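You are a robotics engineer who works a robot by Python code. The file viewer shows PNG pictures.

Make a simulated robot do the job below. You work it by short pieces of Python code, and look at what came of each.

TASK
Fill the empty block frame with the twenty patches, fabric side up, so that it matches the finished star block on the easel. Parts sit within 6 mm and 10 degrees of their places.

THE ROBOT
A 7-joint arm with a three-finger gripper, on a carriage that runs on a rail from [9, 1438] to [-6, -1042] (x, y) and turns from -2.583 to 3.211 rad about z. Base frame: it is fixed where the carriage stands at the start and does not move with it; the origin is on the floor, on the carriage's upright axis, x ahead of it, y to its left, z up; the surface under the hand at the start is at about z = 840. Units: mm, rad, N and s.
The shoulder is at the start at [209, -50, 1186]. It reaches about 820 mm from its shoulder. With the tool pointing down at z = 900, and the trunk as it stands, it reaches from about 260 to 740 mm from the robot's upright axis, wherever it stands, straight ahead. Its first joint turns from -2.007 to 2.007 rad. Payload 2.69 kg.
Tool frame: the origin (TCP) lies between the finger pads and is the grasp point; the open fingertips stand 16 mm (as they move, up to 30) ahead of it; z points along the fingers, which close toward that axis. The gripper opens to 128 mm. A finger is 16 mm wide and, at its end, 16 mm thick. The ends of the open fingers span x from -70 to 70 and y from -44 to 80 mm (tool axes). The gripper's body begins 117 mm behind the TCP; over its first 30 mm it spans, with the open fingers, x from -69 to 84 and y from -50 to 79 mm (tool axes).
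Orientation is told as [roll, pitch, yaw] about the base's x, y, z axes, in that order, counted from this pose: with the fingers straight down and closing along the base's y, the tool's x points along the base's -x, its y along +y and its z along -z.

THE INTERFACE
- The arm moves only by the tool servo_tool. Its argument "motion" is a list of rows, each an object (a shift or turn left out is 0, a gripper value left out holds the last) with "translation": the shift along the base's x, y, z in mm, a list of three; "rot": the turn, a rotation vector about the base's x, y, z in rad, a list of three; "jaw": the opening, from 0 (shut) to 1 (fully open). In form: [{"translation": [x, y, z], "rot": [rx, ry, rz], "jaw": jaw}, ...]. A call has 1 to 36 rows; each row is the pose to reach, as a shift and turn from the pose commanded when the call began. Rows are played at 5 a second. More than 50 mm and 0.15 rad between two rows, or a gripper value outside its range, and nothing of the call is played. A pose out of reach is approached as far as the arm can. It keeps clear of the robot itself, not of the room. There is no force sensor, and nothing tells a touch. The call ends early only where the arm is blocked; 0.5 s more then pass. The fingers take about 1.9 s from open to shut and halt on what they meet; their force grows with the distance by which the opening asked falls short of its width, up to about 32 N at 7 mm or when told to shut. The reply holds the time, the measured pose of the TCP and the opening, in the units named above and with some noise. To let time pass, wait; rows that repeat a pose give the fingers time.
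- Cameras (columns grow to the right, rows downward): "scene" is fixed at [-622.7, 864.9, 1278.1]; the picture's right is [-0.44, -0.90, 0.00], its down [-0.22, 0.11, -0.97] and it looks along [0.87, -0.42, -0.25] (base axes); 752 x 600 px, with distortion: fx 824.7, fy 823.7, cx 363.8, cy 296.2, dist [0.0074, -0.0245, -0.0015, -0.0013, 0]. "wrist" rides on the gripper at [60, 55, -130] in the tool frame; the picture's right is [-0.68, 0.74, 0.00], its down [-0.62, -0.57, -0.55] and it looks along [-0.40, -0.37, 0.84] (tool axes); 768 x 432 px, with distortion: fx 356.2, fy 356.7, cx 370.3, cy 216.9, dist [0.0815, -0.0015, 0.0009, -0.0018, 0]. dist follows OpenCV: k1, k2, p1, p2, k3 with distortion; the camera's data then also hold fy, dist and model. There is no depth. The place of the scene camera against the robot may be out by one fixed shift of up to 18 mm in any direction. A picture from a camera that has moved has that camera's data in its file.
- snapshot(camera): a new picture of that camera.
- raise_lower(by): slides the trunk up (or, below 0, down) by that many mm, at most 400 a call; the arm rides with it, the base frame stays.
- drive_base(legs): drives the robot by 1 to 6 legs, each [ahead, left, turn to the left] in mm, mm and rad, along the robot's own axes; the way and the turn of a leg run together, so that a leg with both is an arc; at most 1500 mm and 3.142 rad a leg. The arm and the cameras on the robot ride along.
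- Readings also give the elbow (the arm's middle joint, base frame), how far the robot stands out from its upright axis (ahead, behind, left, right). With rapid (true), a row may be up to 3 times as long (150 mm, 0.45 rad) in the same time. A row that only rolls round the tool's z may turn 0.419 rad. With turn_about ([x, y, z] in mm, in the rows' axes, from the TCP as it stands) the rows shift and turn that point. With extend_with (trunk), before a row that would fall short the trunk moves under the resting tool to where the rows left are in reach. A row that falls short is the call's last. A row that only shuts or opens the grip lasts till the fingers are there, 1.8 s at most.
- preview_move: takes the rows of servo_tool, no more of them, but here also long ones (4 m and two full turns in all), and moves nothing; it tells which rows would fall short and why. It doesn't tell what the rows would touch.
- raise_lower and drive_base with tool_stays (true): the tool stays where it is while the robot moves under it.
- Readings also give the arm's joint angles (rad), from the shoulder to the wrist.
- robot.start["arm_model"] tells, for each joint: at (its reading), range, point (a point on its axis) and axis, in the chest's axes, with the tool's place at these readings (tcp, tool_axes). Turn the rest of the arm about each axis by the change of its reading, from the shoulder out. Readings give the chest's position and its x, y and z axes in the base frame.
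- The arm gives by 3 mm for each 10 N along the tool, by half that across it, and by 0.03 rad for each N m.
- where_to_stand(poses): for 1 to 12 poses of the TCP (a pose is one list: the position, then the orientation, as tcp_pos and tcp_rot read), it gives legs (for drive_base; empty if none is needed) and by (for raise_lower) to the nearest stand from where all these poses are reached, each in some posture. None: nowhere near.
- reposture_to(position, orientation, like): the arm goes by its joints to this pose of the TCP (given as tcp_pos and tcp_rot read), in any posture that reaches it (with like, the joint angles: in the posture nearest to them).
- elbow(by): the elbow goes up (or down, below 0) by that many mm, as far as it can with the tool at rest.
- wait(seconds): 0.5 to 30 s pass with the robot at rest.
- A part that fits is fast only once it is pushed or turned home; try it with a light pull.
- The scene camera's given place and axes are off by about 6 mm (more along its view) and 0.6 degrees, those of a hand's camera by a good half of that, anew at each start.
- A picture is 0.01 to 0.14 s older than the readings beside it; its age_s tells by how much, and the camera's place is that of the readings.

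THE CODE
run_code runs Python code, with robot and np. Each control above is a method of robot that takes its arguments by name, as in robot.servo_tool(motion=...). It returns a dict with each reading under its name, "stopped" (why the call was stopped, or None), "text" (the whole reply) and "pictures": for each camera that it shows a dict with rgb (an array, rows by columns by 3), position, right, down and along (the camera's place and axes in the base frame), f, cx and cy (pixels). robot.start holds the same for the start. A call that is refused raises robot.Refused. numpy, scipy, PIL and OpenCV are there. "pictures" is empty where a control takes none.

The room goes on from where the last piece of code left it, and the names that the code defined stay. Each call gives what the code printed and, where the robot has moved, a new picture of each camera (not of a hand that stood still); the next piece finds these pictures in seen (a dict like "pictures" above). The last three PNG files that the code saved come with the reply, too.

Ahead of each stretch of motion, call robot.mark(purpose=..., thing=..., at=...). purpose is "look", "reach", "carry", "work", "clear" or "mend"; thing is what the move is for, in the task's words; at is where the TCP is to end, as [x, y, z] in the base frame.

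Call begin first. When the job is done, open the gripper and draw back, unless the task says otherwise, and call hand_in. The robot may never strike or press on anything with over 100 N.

Request:
begin()

```text
The code runs in /workdir/runs/start0.
t: 0.0
tcp_pos: [573.9, -33.9, 1093.2]
tcp_rot: [-0.001, 0.001, 0.0]
opening: 128.0
joint angles: [0.326, -0.374, 0.405, 1.674, -0.347, 1.251, -0.3]
elbow: [355.0, -44.2, 1455.3]
trunk travel left (down, up): [-823.0, 167.0]
robot x, y, heading: [2.1, 0.9, 0.0]
stands out: [655.0, 218.0, 1649.0, 1253.0]
chest position: [-0.0, -0.4, 1205.5]
chest axes: [[1.0, 0.0, 0.0], [0.0, 1.0, 0.0], [0.0, 0.0, 1.0]]
at 0 s; pictures: scene, wrist
```

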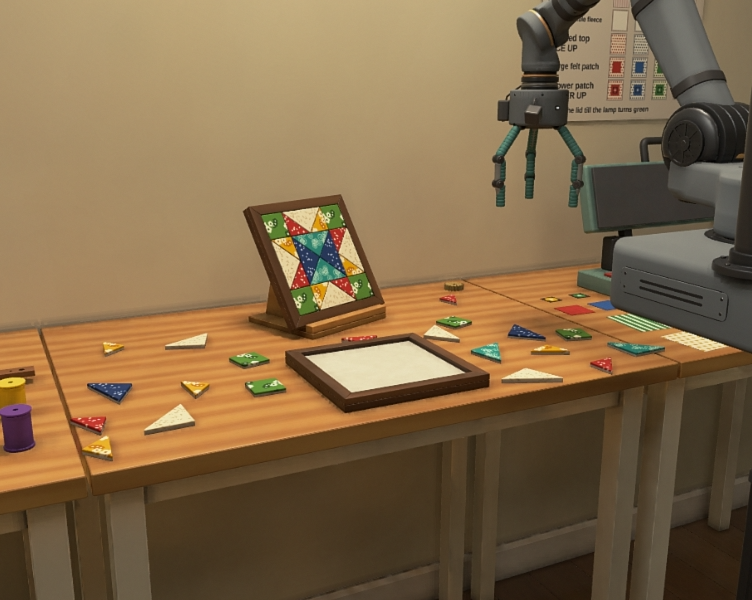

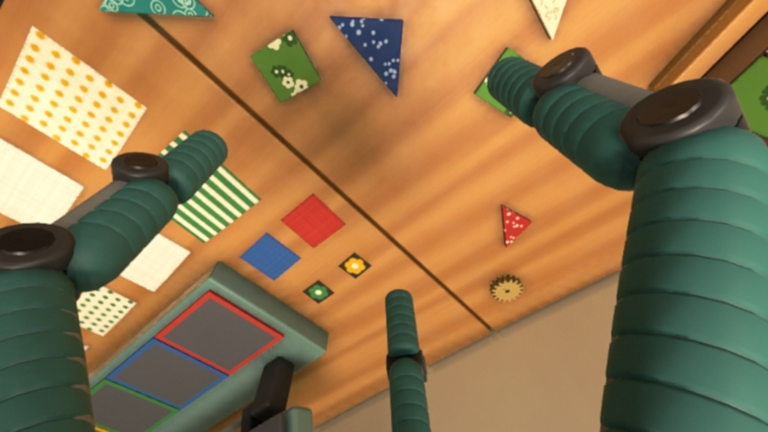

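```python
import numpy as np, cv2, json
from PIL import Image
s=robot.start
for k,v in s.items():
    if k!='pictures': print(k, v)
for c,p in s['pictures'].items():
    print(c,{k:v for k,v in p.items() if k!='rgb'})
im=s['pictures']['scene']['rgb']
Image.fromarray(im).save('scene0.png')
Image.fromarray(im[180:350,220:410]).resize((1140,1020),Image.BICUBIC).save('a.png')
Image.fromarray(im[260:490,40:400]).resize((1440,920),Image.BICUBIC).save('b.png')
Image.fromarray(im[260:430,330:730]).resize((1600,680),Image.BICUBIC).save('c.png')
```

```text
stopped None
text t: 0.0
tcp_pos: [573.9, -33.9, 1093.2]
tcp_rot: [-0.001, 0.001, 0.0]
opening: 128.0
joint angles: [0.326, -0.374, 0.405, 1.674, -0.347, 1.251, -0.3]
elbow: [355.0, -44.2, 1455.3]
trunk travel left (down, up): [-823.0, 167.0]
robot x, y, heading: [2.1, 0.9, 0.0]
stands out: [655.0, 218.0, 1649.0, 1253.0]
chest position: [-0.0, -0.4, 1205.5]
chest axes: [[1.0, 0.0, 0.0], [0.0, 1.0, 0.0], [0.0, 0.0, 1.0]]
t 0.0
tcp_pos [573.9, -33.9, 1093.2]
tcp_rot [-0.001, 0.001, 0.0]
opening 128.0
joint angles [0.326, -0.374, 0.405, 1.674, -0.347, 1.251, -0.3]
elbow [355.0, -44.2, 1455.3]
trunk travel left (down, up) [-823.0, 167.0]
robot x, y, heading [2.1, 0.9, 0.0]
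stands out [655.0, 218.0, 1649.0, 1253.0]
chest position [-0.0, -0.4, 1205.5]
chest axes [[1.0, 0.0, 0.0], [0.0, 1.0, 0.0], [0.0, 0.0, 1.0]]
arm_model {'at': [0.32673, -0.37298, 0.40439, 1.67412, -0.34662, 1.25053, -0.3002], 'range': [[-1.95477, 1.95477], [-2.35619, 2.35619], [-0.31416, 2.70526], [0.03491, 2.56563], [-2.86234, 2.86234], [-2.86234, 2.86234], [-3.00197, 3.00197]], 'point': [[60.0, 0.0, -100.0], [208.7, -50.4, -20.0], [208.7, -50.4, 0.0], [353.8, -43.6, 250.2], [436.0, -39.8, 244.7], [574.3, -33.4, 167.6], [574.3, -33.4, 97.6]], 'axis': [[0.0, 0.0, -1.0], [0.0, 0.0, -1.0], [-0.0463, 0.9989, 0.0], [-0.0463, 0.9989, 0.0], [0.8729, 0.0405, -0.4862], [0.256, 0.8272, -0.5002], [0.0, -0.0001, -1.0]], 'slides': [False, False, False, False, False, False, False], 'tcp': [574.4, -33.4, -112.4], 'tool_axes': [[-1.0, 0.0, 0.0], [0.0, 1.0, -0.0001], [0.0, -0.0001, -1.0]]}
scene {'position': array([-622.7,  864.9, 1278.1]), 'right': array([-0.4362, -0.8999,  0.    ]), 'down': array([-0.2248,  0.109 , -0.9683]), 'along': array([ 0.8713, -0.4224, -0.2498]), 'f': 824.7, 'cx': 363.8, 'cy': 296.2, 'fy': 823.7, 'dist': array([ 0.0074, -0.0245, -0.0015, -0.0013,  0.    ]), 'model': 'radial', 'age_s': 0.095}
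wrist {'position': array([ 515.1,   22.5, 1222.7]), 'right': array([6.766e-01, 7.364e-01, 1.000e-04]), 'down': array([ 0.6148, -0.5649,  0.5503]), 'along': array([ 0.4053, -0.3723, -0.835 ]), 'f': 356.2, 'cx': 370.3, 'cy': 216.9, 'fy': 356.7, 'dist': array([ 0.0815, -0.0015,  0.0009, -0.0018,  0.    ]), 'model': 'radial', 'age_s': 0.043}
at 0 s; pictures: a.png, b.png, c.png
```

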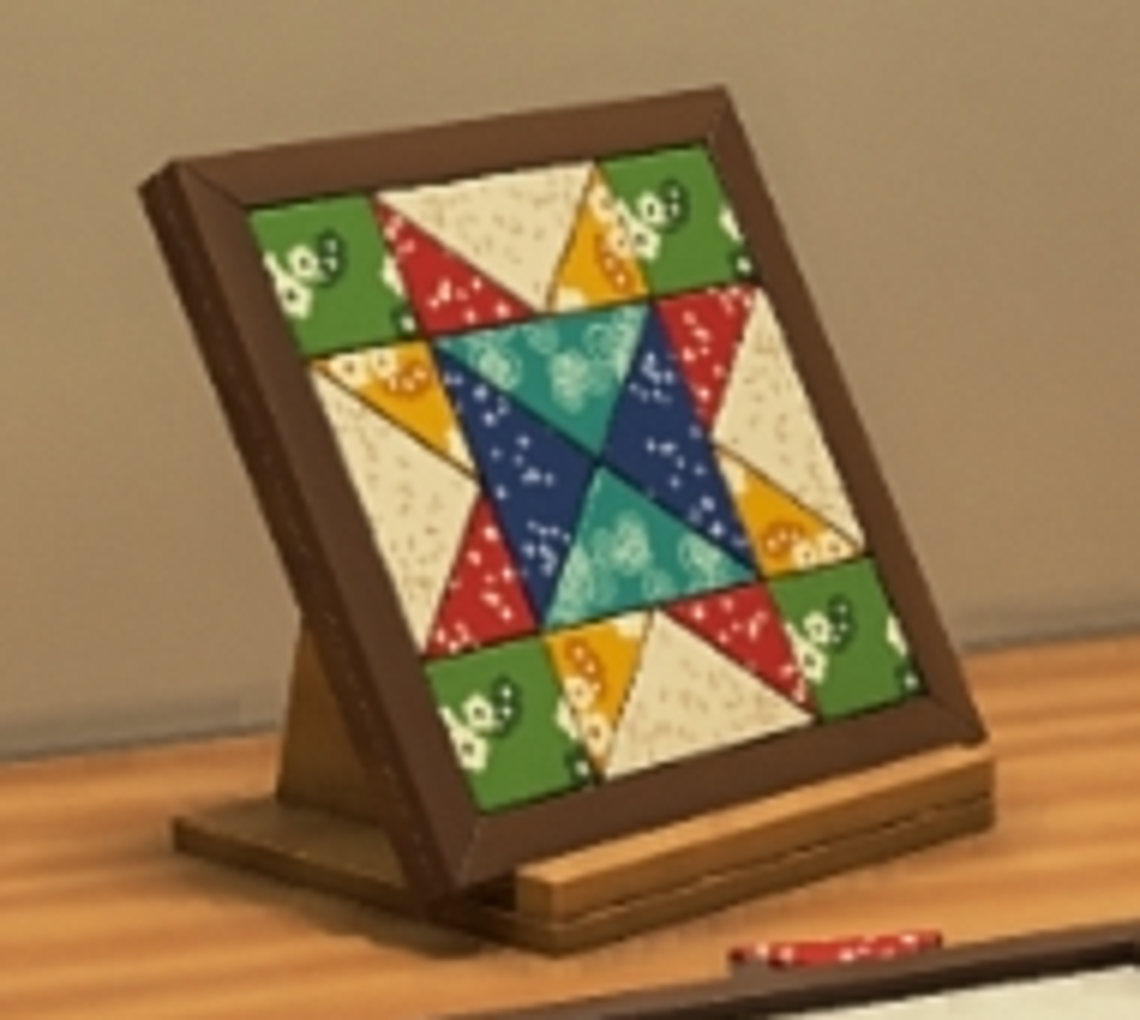

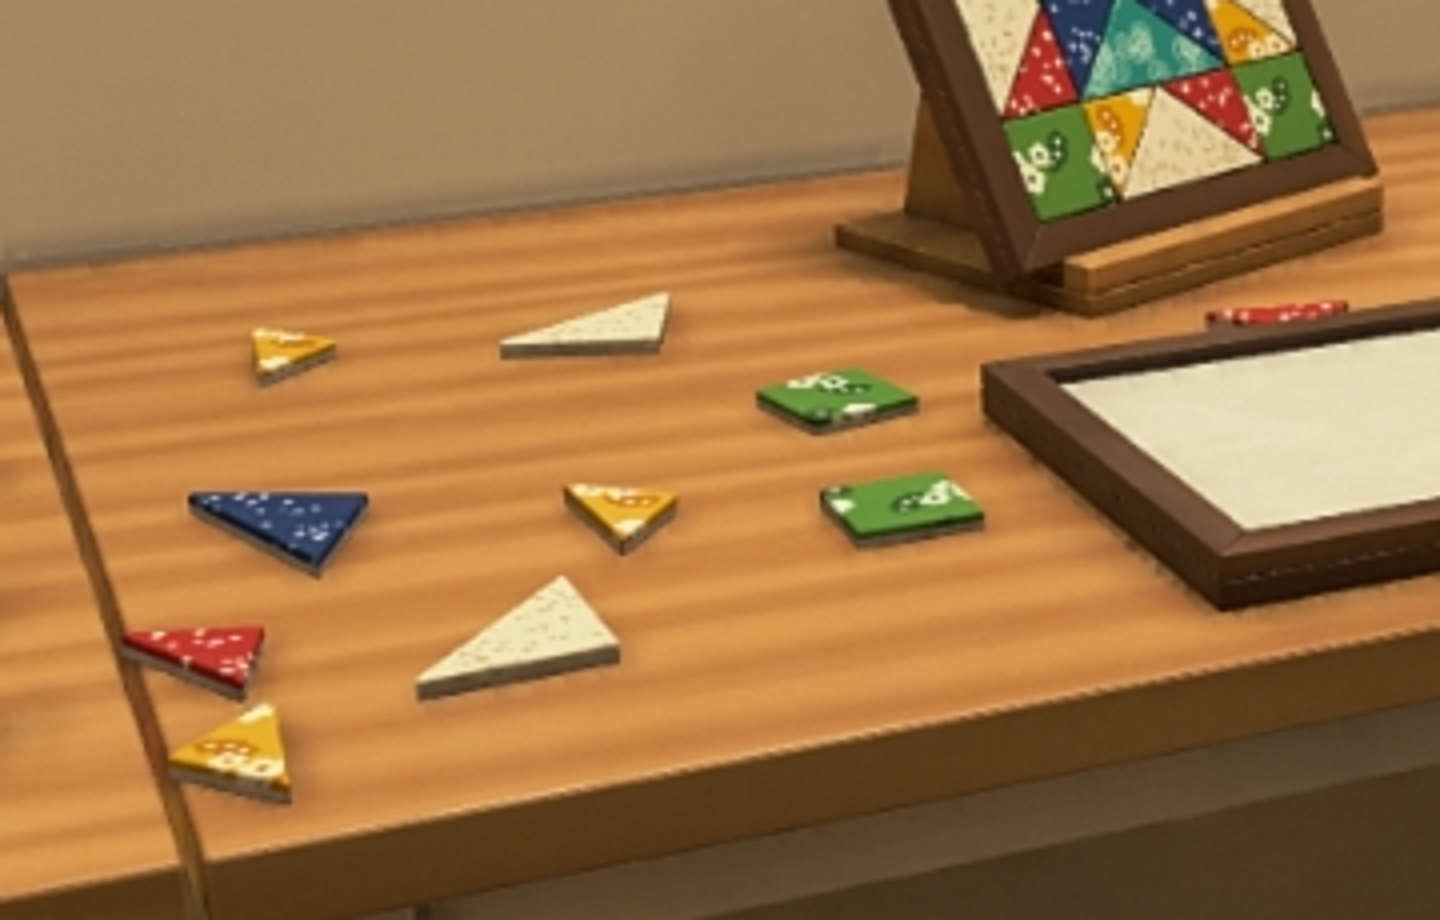

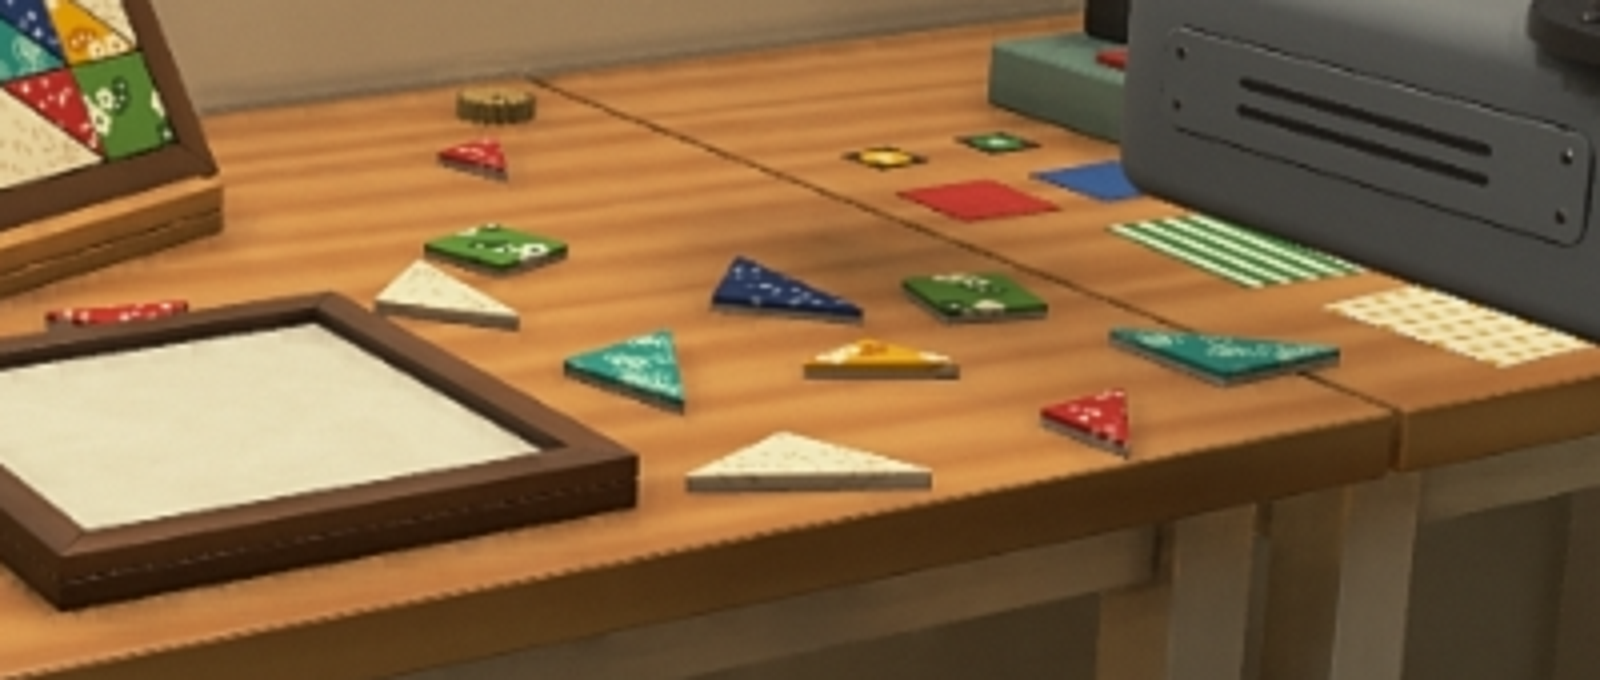

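```python
def proj(p,P):
    P=np.asarray(P,float); d=P-p['position']
    x=d@p['right']; y=d@p['down']; z=d@p['along']
    x=x/z; y=y/z; k1,k2,p1,p2,k3=p['dist']; r2=x*x+y*y
    f=1+k1*r2+k2*r2**2+k3*r2**3
    xd=x*f+2*p1*x*y+p2*(r2+2*x*x); yd=y*f+p1*(r2+2*y*y)+2*p2*x*y
    uv=np.stack([p['f']*xd+p['cx'],p['fy']*yd+p['cy']],-1)
    uv[z<=0]=-1000
    return uv
def ray(p,uv):
    K=np.array([[p['f'],0,p['cx']],[0,p['fy'],p['cy']],[0,0,1]])
    uv=np.asarray(uv,float).reshape(-1,1,2)
    n=cv2.undistortPointsIter(uv,K,np.asarray(p['dist'],float),None,None,(3,50,1e-9)).reshape(-1,2)
    d=n[:,:1]*p['right']+n[:,1:]*p['down']+p['along']
    return d
def bp(p,uv,z):
    d=ray(p,uv); t=(z-p['position'][2])/d[:,2]
    return p['position']+d*t[:,None]
def ortho(p,x0,x1,y0,y1,z,s=2,grid=50,interp=cv2.INTER_CUBIC):
    # up=+x, left=+y
    H=int((x1-x0)*s);W=int((y1-y0)*s)
    X=x1-(np.arange(H)+.5)/s; Y=y1-(np.arange(W)+.5)/s
    P=np.stack([np.repeat(X[:,None],W,1),np.repeat(Y[None],H,0),np.full((H,W),z)],-1)
    uv=proj(p,P.reshape(-1,3)).reshape(H,W,2).astype(np.float32)
    o=cv2.remap(p['rgb'],uv[...,0],uv[...,1],interp)
    if grid:
        o=o.copy(); ov=o.copy()
        for x in np.arange(np.ceil(x0/grid)*grid,x1,grid):
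            r=int((x1-x)*s); cv2.line(ov,(0,r),(W,r),(255,255,255),1); cv2.putText(o,str(int(x)),(2,r-2),0,.45,(0,0,0),1); cv2.putText(ov,str(int(x)),(2,r-2),0,.45,(0,0,0),1)
        for y in np.arange(np.ceil(y0/grid)*grid,y1,grid):
            c=int((y1-y)*s); cv2.line(ov,(c,0),(c,H),(255,255,255),1); cv2.putText(o,str(int(y)),(c+2,12),0,.45,(0,0,0),1);cv2.putText(ov,str(int(y)),(c+2,12),0,.45,(0,0,0),1)
        o=cv2.addWeighted(o,.7,ov,.3,0)
    return o
def save(a,n): Image.fromarray(a).save(n)
S0=s['pictures']['scene']; W0=s['pictures']['wrist']
save(ortho(S0,300,900,-250,850,846,1.5),'a.png')
save(ortho(W0,300,900,-350,350,846,1.8),'b.png')
save(cv2.resize(W0['rgb'],None,fx=2,fy=2,interpolation=cv2.INTER_CUBIC),'c.png')
```

```text
at 0 s; pictures: a.png, b.png, c.png
```

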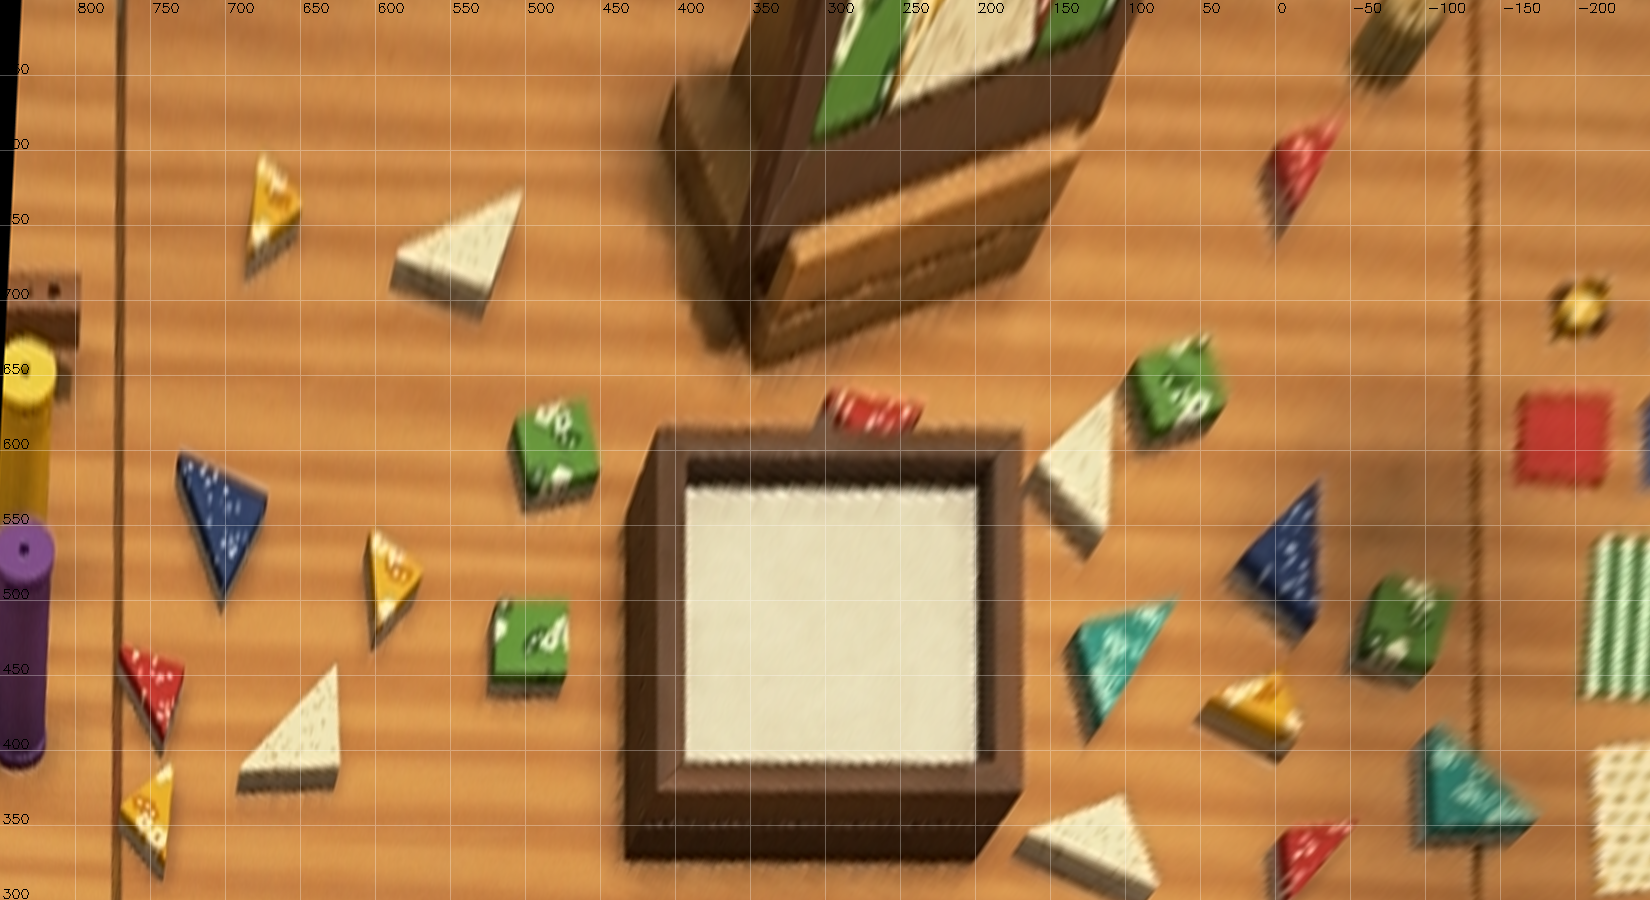

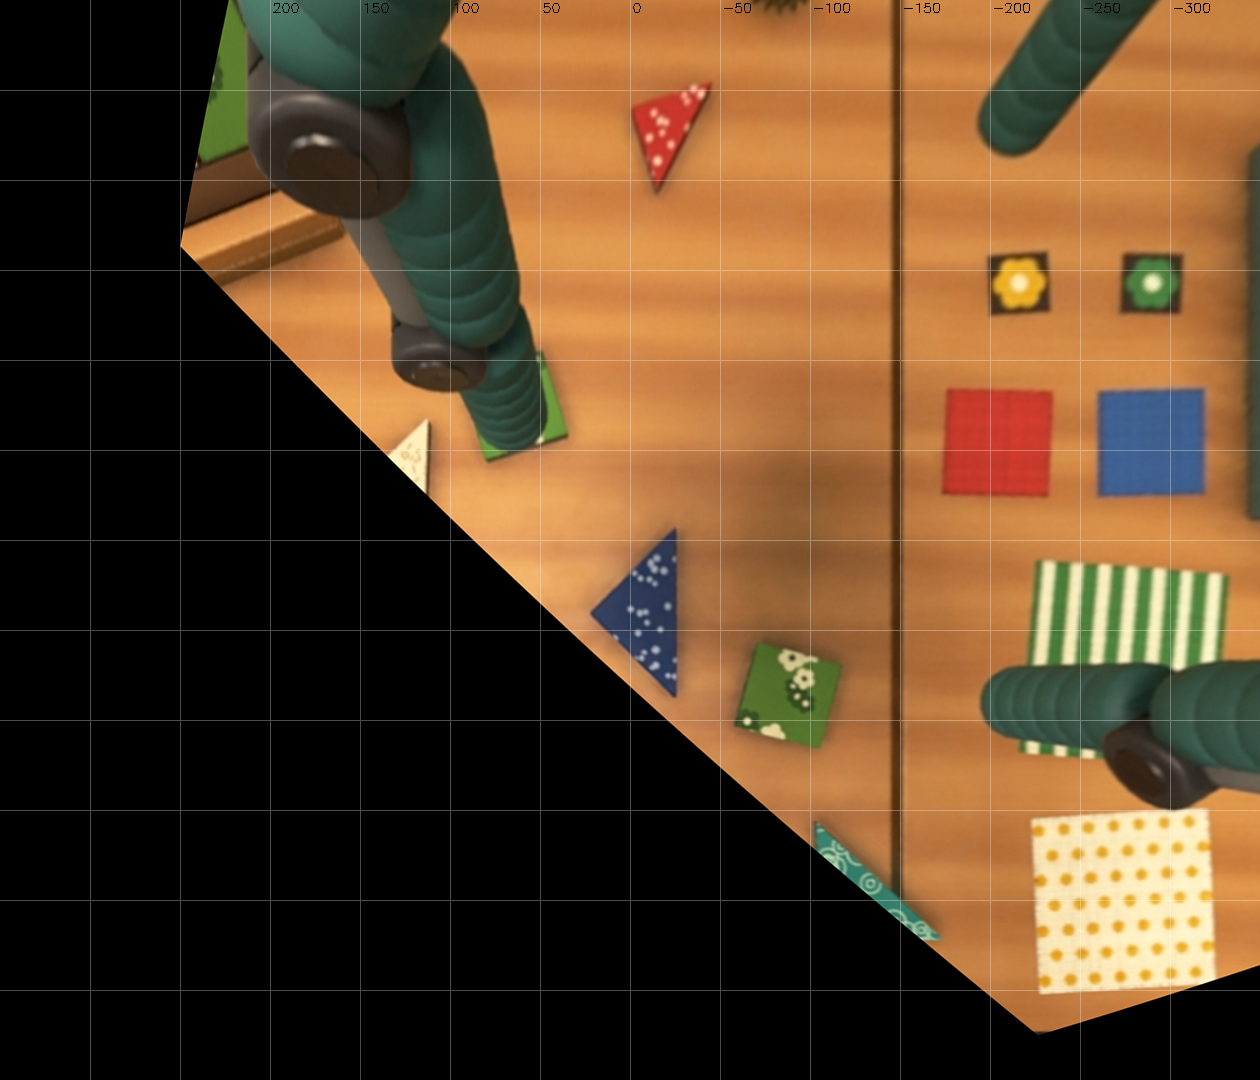

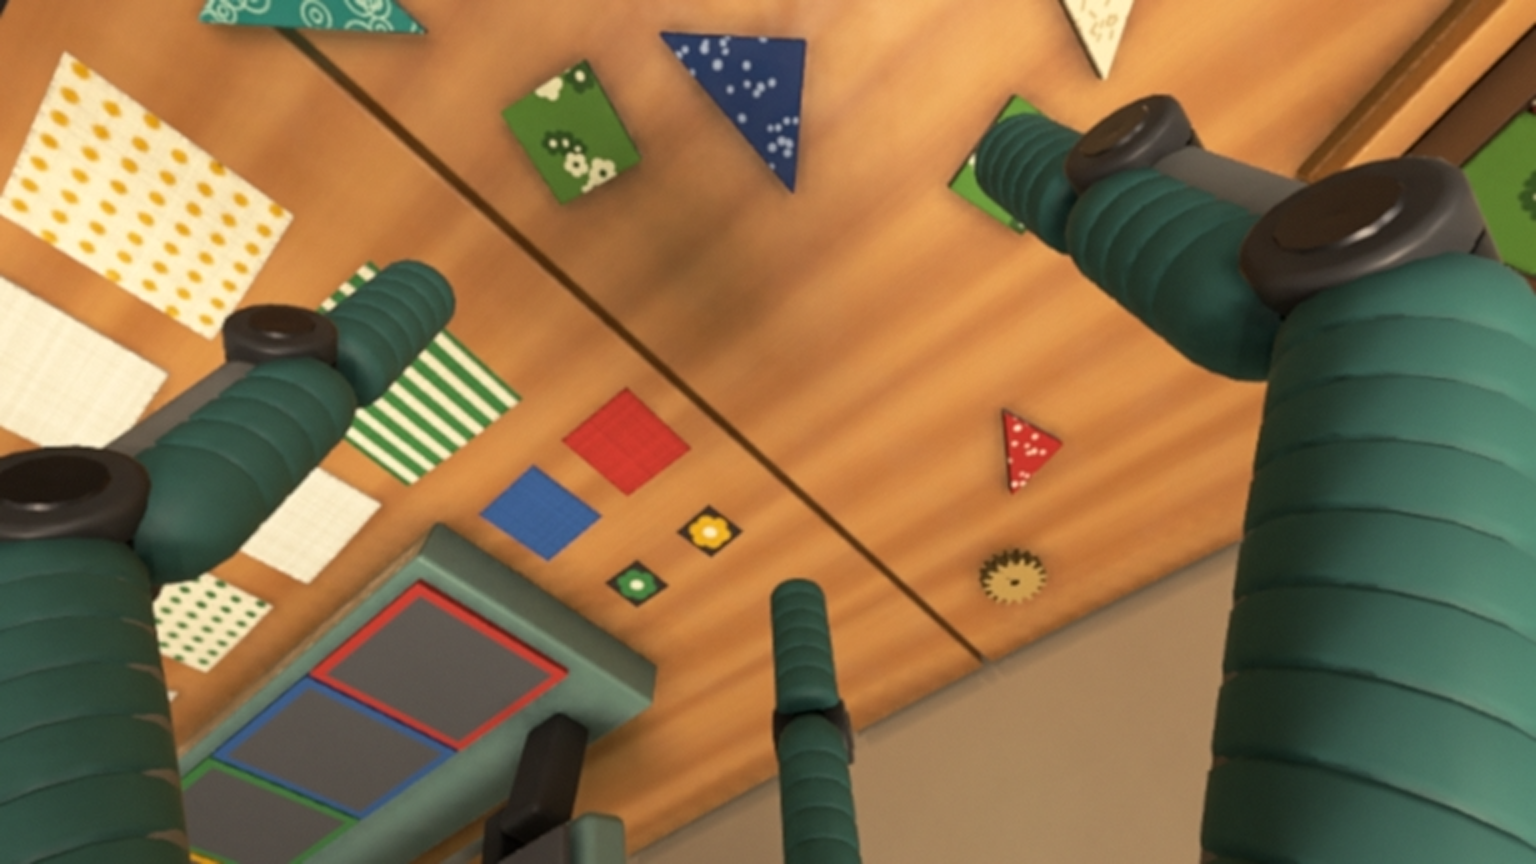

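```python
r=robot.snapshot(camera='wrist')
print({k:v for k,v in r.items() if k not in('pictures','text')}); print(r['text'])
ps=[];ims=[]
for i in range(8):
    r=robot.snapshot(camera='wrist'); p=r['pictures']['wrist']; ims.append(p['rgb'].astype(float))
    print(r.get('t'),r.get('tcp_pos'),r.get('tcp_rot'),p['position'],p['along'],p['right'])
W0a=dict(p); W0a['rgb']=np.mean(ims,0).round().astype(np.uint8)
ims=[]
for i in range(8):
    r=robot.snapshot(camera='scene'); p=r['pictures']['scene']; ims.append(p['rgb'].astype(float))
S0a=dict(p); S0a['rgb']=np.mean(ims,0).round().astype(np.uint8)
for x in (720,735,745,760,785):
    print(x, robot.where_to_stand(poses=[[x,-15,870,0,0,0]])['text'])
```

```text
{'stopped': None, 'taken': ''}
taken
None None None [ 515.1   22.5 1222.7] [ 0.4053 -0.3723 -0.835 ] [6.766e-01 7.364e-01 1.000e-04]
None None None [ 515.1   22.5 1222.7] [ 0.4053 -0.3723 -0.835 ] [6.766e-01 7.364e-01 1.000e-04]
None None None [ 515.1   22.5 1222.7] [ 0.4053 -0.3723 -0.835 ] [6.766e-01 7.364e-01 1.000e-04]
None None None [ 515.1   22.5 1222.7] [ 0.4053 -0.3723 -0.835 ] [6.766e-01 7.364e-01 1.000e-04]
None None None [ 515.1   22.5 1222.7] [ 0.4053 -0.3723 -0.835 ] [6.766e-01 7.364e-01 1.000e-04]
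None None None [ 515.1   22.5 1222.7] [ 0.4053 -0.3723 -0.835 ] [6.766e-01 7.364e-01 1.000e-04]
None None None [ 515.1   22.5 1222.7] [ 0.4053 -0.3723 -0.835 ] [6.766e-01 7.364e-01 1.000e-04]
None None None [ 515.1   22.5 1222.7] [ 0.4053 -0.3723 -0.835 ] [6.766e-01 7.364e-01 1.000e-04]
720 legs: []
by: 0.0
735 legs: None
by: None
745 legs: None
by: None
760 legs: None
by: None
785 legs: None
by: None
at 0 s; pictures: scene, wrist
```

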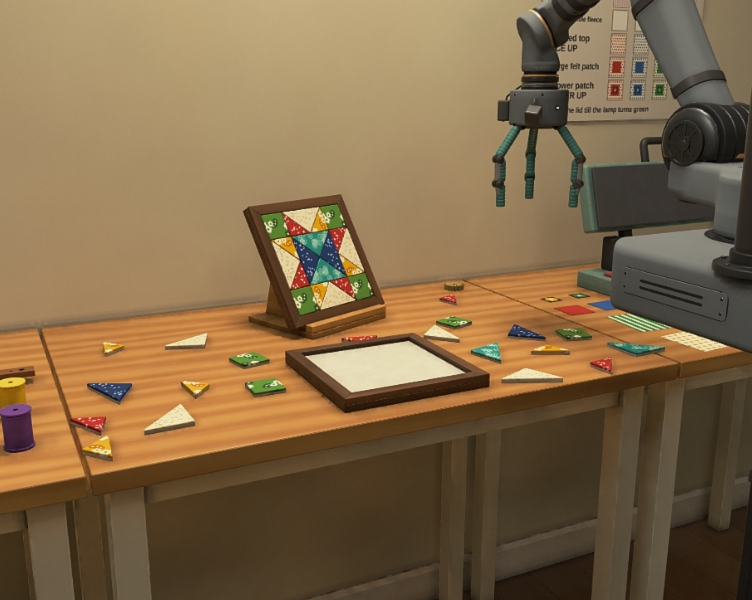

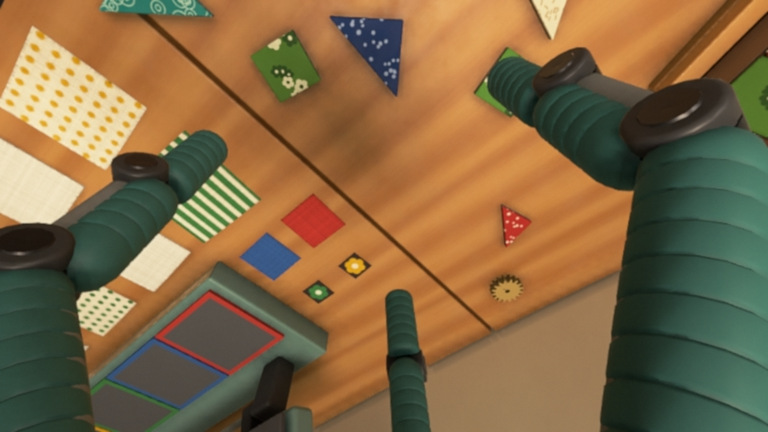

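```python
tcp=np.array(s['tcp_pos'])
for x in (725,730,735,740,760):
    r=robot.preview_move(motion=[{'translation':[x-tcp[0],-15-tcp[1],870-tcp[2]]}])
    print(x,r)
im=S0a['rgb']
save(cv2.resize(im[320:420,275:500],None,fx=7,fy=7,interpolation=cv2.INTER_CUBIC),'a.png')
save(cv2.resize(im[60:230,470:620],None,fx=6,fy=6,interpolation=cv2.INTER_CUBIC),'b.png')
# bottom of the trunk box
print(bp(S0,[[612,305],[752,350]],900), bp(S0,[[91,478],[678,365]],840))
```

```text
725 {'stopped': None, 'text': 'every row is in reach', 'every row is in reach': '', 'pictures': {}}
730 {'stopped': None, 'text': 'every row is in reach', 'every row is in reach': '', 'pictures': {}}
735 {'stopped': None, 'text': 'every row is in reach', 'every row is in reach': '', 'pictures': {}}
740 {'stopped': None, 'text': 'every row is in reach', 'every row is in reach': '', 'pictures': {}}
760 {'stopped': None, 'text': 'would fall short: row 1 (row 1: the arm is stretched; short by 34.0 mm and 0.0 rad; no clear posture reaches the last pose from here; it does with the tool turned by [0.192, -0.192, 0.0] rad about the base axes; with extend_with the robot looks for a place from which the rows are in reach)', 'would fall short': 'row 1 (row 1: the arm is stretched; short by 34.0 mm and 0.0 rad; no clear posture reaches the last pose from here; it does with the tool turned by [0.192, -0.192, 0.0] rad about the base axes; with extend_with the robot looks for a place from which the rows are in reach)', 'pictures': {}}
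[[ 448.62846642 -140.71000232  900.        ]
 [ 162.43802306 -147.82018083  900.        ]] [[ 289.97201285  769.38720993  840.        ]
 [ 285.48492926 -136.55064392  840.        ]]
at 0 s; pictures: scene, wrist, a.png, b.png
```

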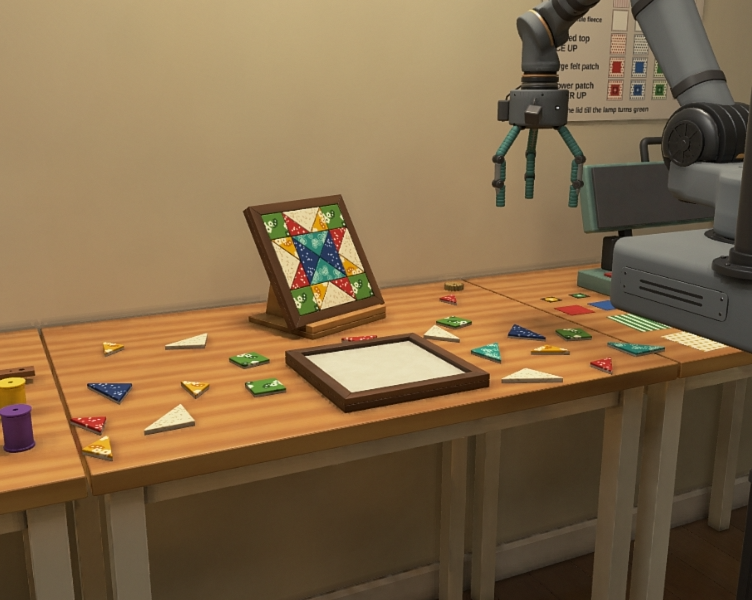

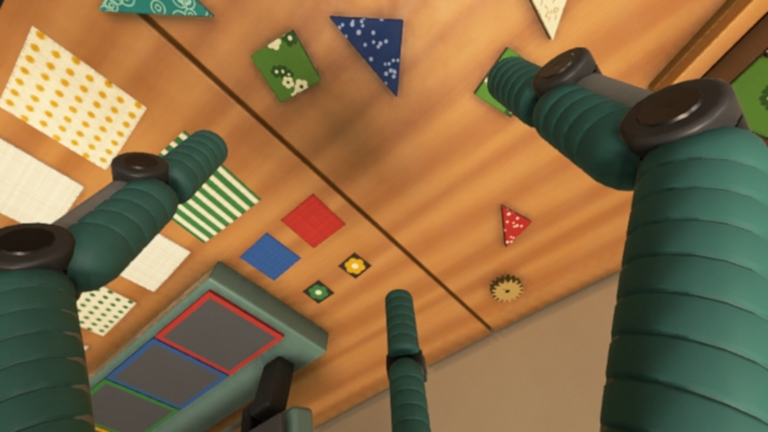

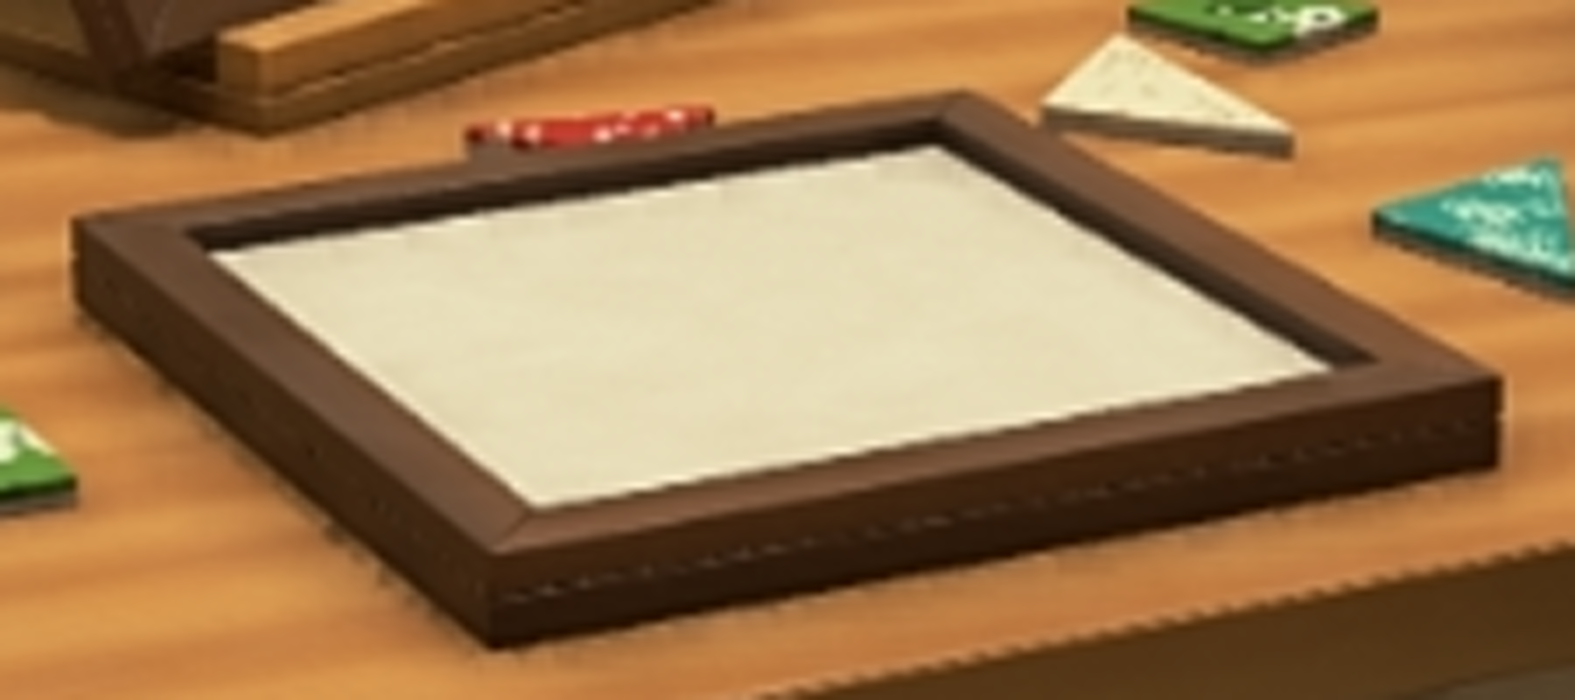

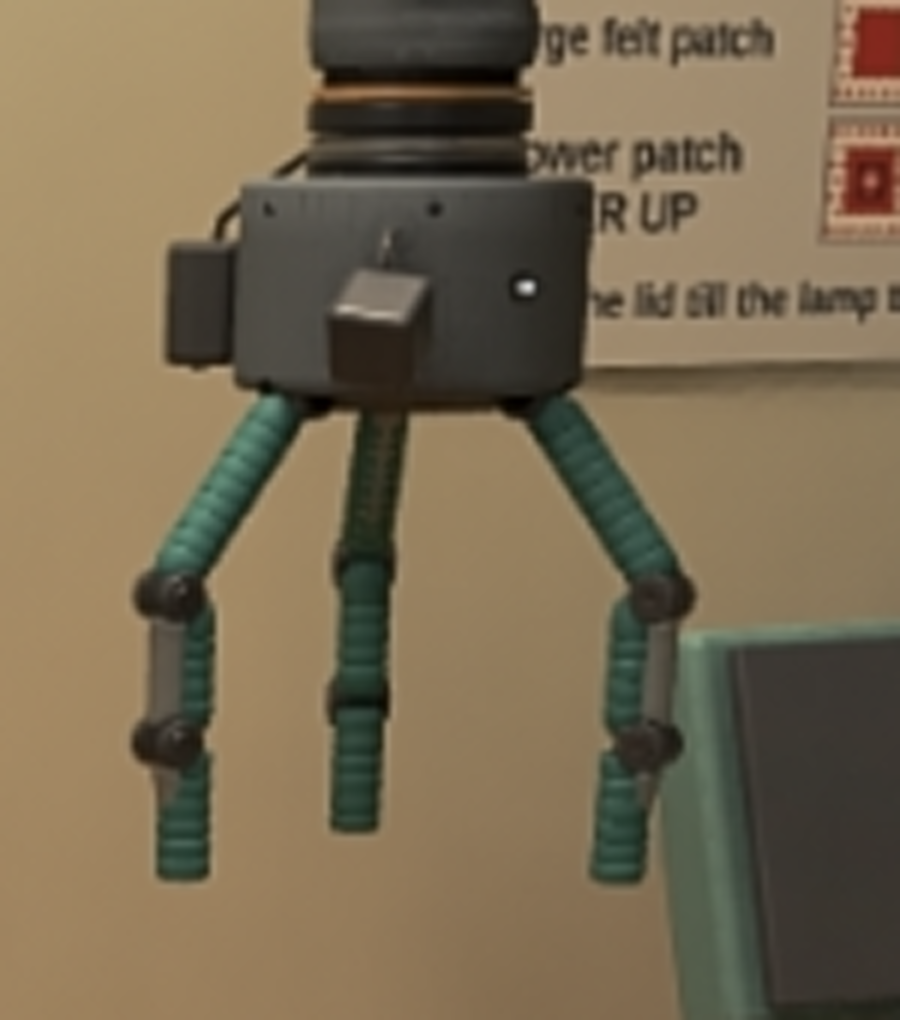

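```python
def c7(pts): return (np.array(pts,float)+.5)/7-.5+[275,320]
bot=bp(S0,c7([(78,305),(492,650),(1500,467)]),840); print(bot)
for z in (858,860,862):
    print(z); print(bp(S0,c7([(75,220),(492,555),(1503,378),(965,90)]),z).round(1)); print(bp(S0,c7([(183,235),(537,507),(1380,360),(942,110)]),z).round(1))
print(bp(S0,c7([(934,146)]),853))
save(ortho(W0a,440,580,-140,40,846,7,grid=10),'a.png')
save(ortho(S0a,300,640,130,460,860,3,grid=50),'b.png')
```

```text
[[569.96113205 426.99574666 840.        ]
 [340.31716538 426.94811611 840.        ]
 [338.31886601 191.33545661 840.        ]]
858
[[577.7 424.4 858. ]
 [344.7 424.8 858. ]
 [343.3 188.  858. ]
 [577.9 188.7 858. ]]
[[556.5 406.  858. ]
 [364.5 405.8 858. ]
 [364.4 205.4 858. ]
 [565.6 202.  858. ]]
860
[[571.9 426.5 860. ]
 [340.1 426.9 860. ]
 [338.7 191.2 860. ]
 [572.2 191.9 860. ]]
[[550.9 408.1 860. ]
 [359.8 408.  860. ]
 [359.7 208.5 860. ]
 [560.  205.1 860. ]]
862
[[566.2 428.6 862. ]
 [335.5 429.  862. ]
 [334.1 194.5 862. ]
 [566.5 195.1 862. ]]
[[545.3 410.3 862. ]
 [355.1 410.2 862. ]
 [355.  211.7 862. ]
 [554.3 208.3 862. ]]
[[554.55943387 210.24635779 853.        ]]
at 0 s; pictures: a.png, b.png
```

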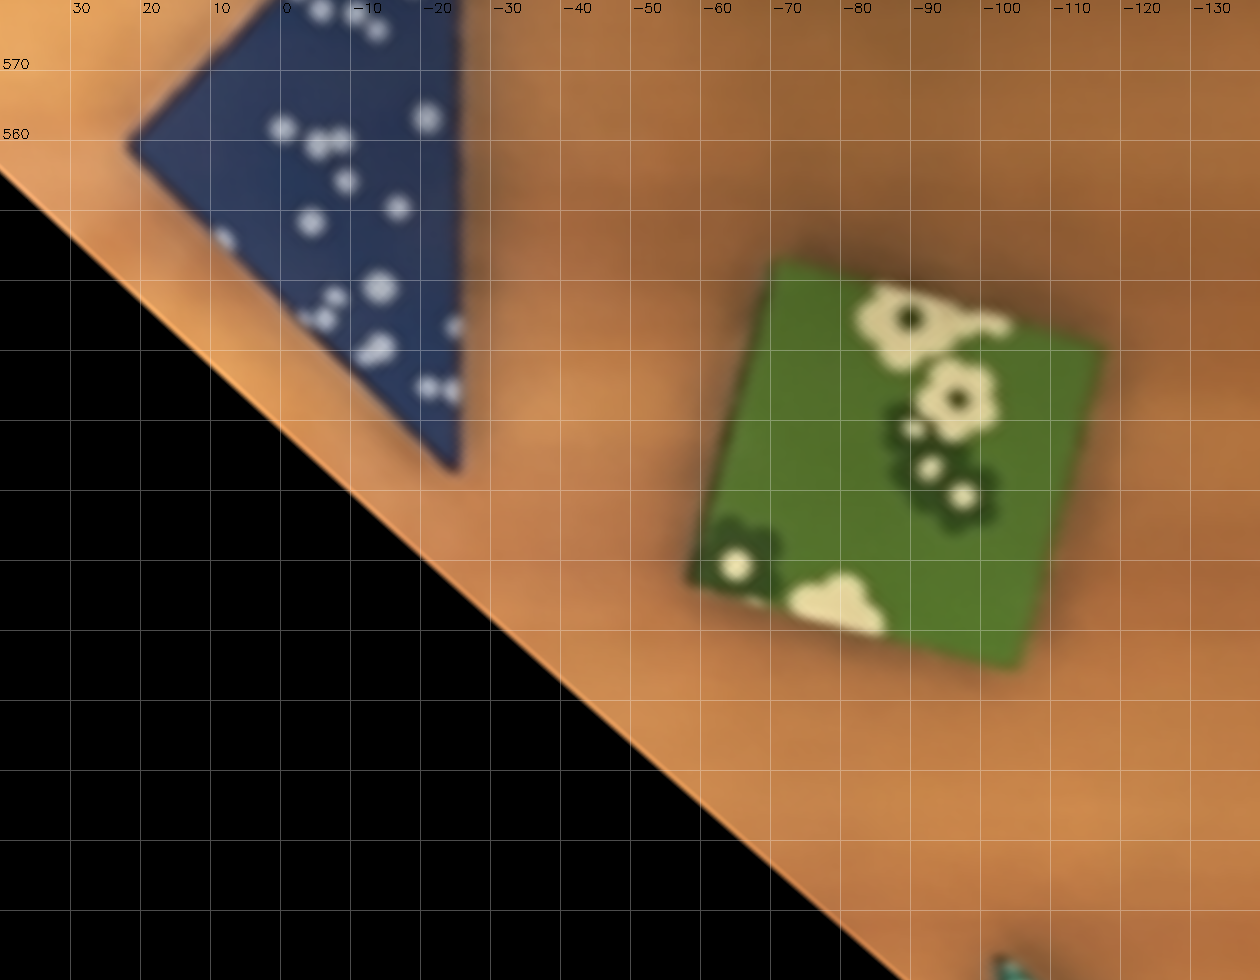

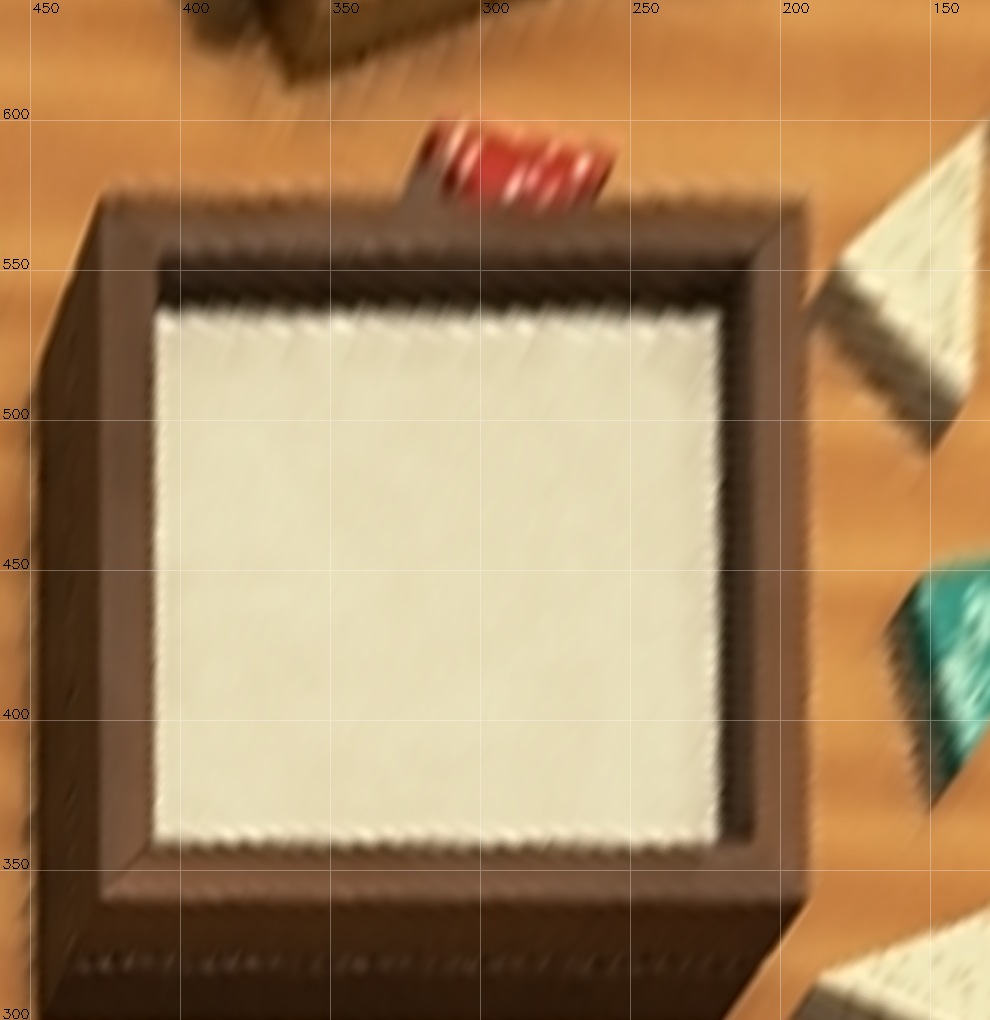

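```python
from scipy.spatial.transform import Rotation as Rot, Slerp
import pickle
R0=np.diag([-1.,1,-1])
class St: pass
st=St(); st.pos=np.array(s['tcp_pos'],float); st.yaw=0.0; st.lean=np.zeros(3); st.jaw=1.0; st.last=s
LOG=[]  # wrist views
def Rof(yaw,lean): return Rot.from_rotvec(lean)*Rot.from_rotvec([0,0,np.radians(yaw)])
def addview(r,tag,n=3):
    ims=[]
    for i in range(n):
        p=robot.snapshot(camera='wrist')['pictures']['wrist']; ims.append(p['rgb'].astype(np.float32))
    v=dict(p); v['rgb']=np.mean(ims,0).round().astype(np.uint8)
    v['tcp']=np.array(r['tcp_pos']); v['rot']=np.array(r['tcp_rot']); v['open']=r['opening']; v['tag']=tag
    v['cmd']=(st.pos.copy(),st.yaw,st.lean.copy(),st.jaw); v['q']=r['joint angles']; v['base']=r['robot x, y, heading']; v['chest']=r['chest position']
    ims=[robot.snapshot(camera='scene')['pictures']['scene']['rgb'].astype(np.float32) for i in range(n)]
    v['scene']=np.mean(ims,0).round().astype(np.uint8)
    LOG.append(v); return v
LOG.append(dict(W0a,tcp=np.array(s['tcp_pos']),rot=np.array(s['tcp_rot']),open=128.,tag='start',cmd=(st.pos.copy(),0.,np.zeros(3),1.),q=s['joint angles'],base=s['robot x, y, heading'],chest=s['chest position'],scene=S0a['rgb']))
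def play(poses,**kw):
    # poses: list of (pos,yaw,lean,jaw) absolute; returns reply
    r=None
    for i in range(0,len(poses),36):
        ch=poses[i:i+36]; Rc=Rof(st.yaw,st.lean); rows=[]
        for p,y,l,j in ch:
            rows.append({'translation':[float(a) for a in np.array(p)-st.pos],'rot':[float(a) for a in (Rof(y,l)*Rc.inv()).as_rotvec()],'jaw':float(np.clip(j,0,1))})
        r=robot.servo_tool(motion=rows,**kw)
        p,y,l,j=ch[-1]; st.pos=np.array(p,float); st.yaw=y; st.lean=np.array(l,float); st.jaw=j; st.last=r
        if r['stopped']: print('STOPPED',r['text']); break
    print('t',r['t'],'tcp',r['tcp_pos'],'rot',np.degrees(r['tcp_rot']).round(2),'open',r['opening'],'| cmd',st.pos.round(1),round(st.yaw,2),'q',r['joint angles'],'chest',r['chest position'])
    return r
def seg(a,b,step=42,rstep=0.135,nmin=1,ease=True):
    p0,y0,l0,j0=a; p1,y1,l1,j1=b
    p0=np.array(p0,float);p1=np.array(p1,float);l0=np.array(l0,float);l1=np.array(l1,float)
    d=np.linalg.norm(p1-p0); an=np.hypot(np.radians(y1-y0),np.linalg.norm(l1-l0))
    n=max(nmin,int(np.ceil(max(d/step,an/rstep))))
    ts=np.arange(1,n+1)/n
    if ease and n>=3:
        w=np.r_[.5,np.ones(n-1),.5]; ts=np.cumsum(w)/w.sum()
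    return [(p0+(p1-p0)*t,y0+(y1-y0)*t,l0+(l1-l0)*t,j0+(j1-j0)*t) for t in ts]
def cur(): return (st.pos.copy(),st.yaw,st.lean.copy(),st.jaw)
Z3=np.zeros(3)
robot.mark(purpose='reach',thing='teal triangle patch',at=[488,110,873])
r=play(seg(cur(),([515,65,1020],95,Z3,0.7)))
v=addview(r,'way1')
save(ortho(v,280,900,-150,520,846,1.8),'a.png')
print(v['position'],v['along'],r['text'])
```

```text
t 3.3 tcp [513.9, 66.7, 1018.6] rot [6.000e-02 1.700e-01 9.517e+01] open 89.2 | cmd [ 515.   65. 1020.] 95.0 q [0.367, -0.747, 0.431, 1.993, -0.225, 0.836, -1.494] chest [-0.0, -0.4, 1205.6]
[ 465.4    2.1 1149.7] [ 0.3335  0.4318 -0.8381] t: 3.3
tcp_pos: [513.9, 66.7, 1018.6]
tcp_rot: [0.001, 0.003, 1.661]
opening: 89.2
joint angles: [0.367, -0.747, 0.431, 1.993, -0.225, 0.836, -1.494]
elbow: [346.0, 0.3, 1453.6]
joints allow a turn about the tool's z of: [4.712, -1.396]
trunk travel left (down, up): [-823.0, 167.0]
robot x, y, heading: [2.1, 0.9, 0.0]
stands out: [569.0, 218.0, 1649.0, 1253.0]
chest position: [-0.0, -0.4, 1205.6]
chest axes: [[1.0, 0.0, 0.0], [0.0, 1.0, 0.0], [0.0, 0.0, 1.0]]
at 3 s; pictures: scene, wrist, a.png
```

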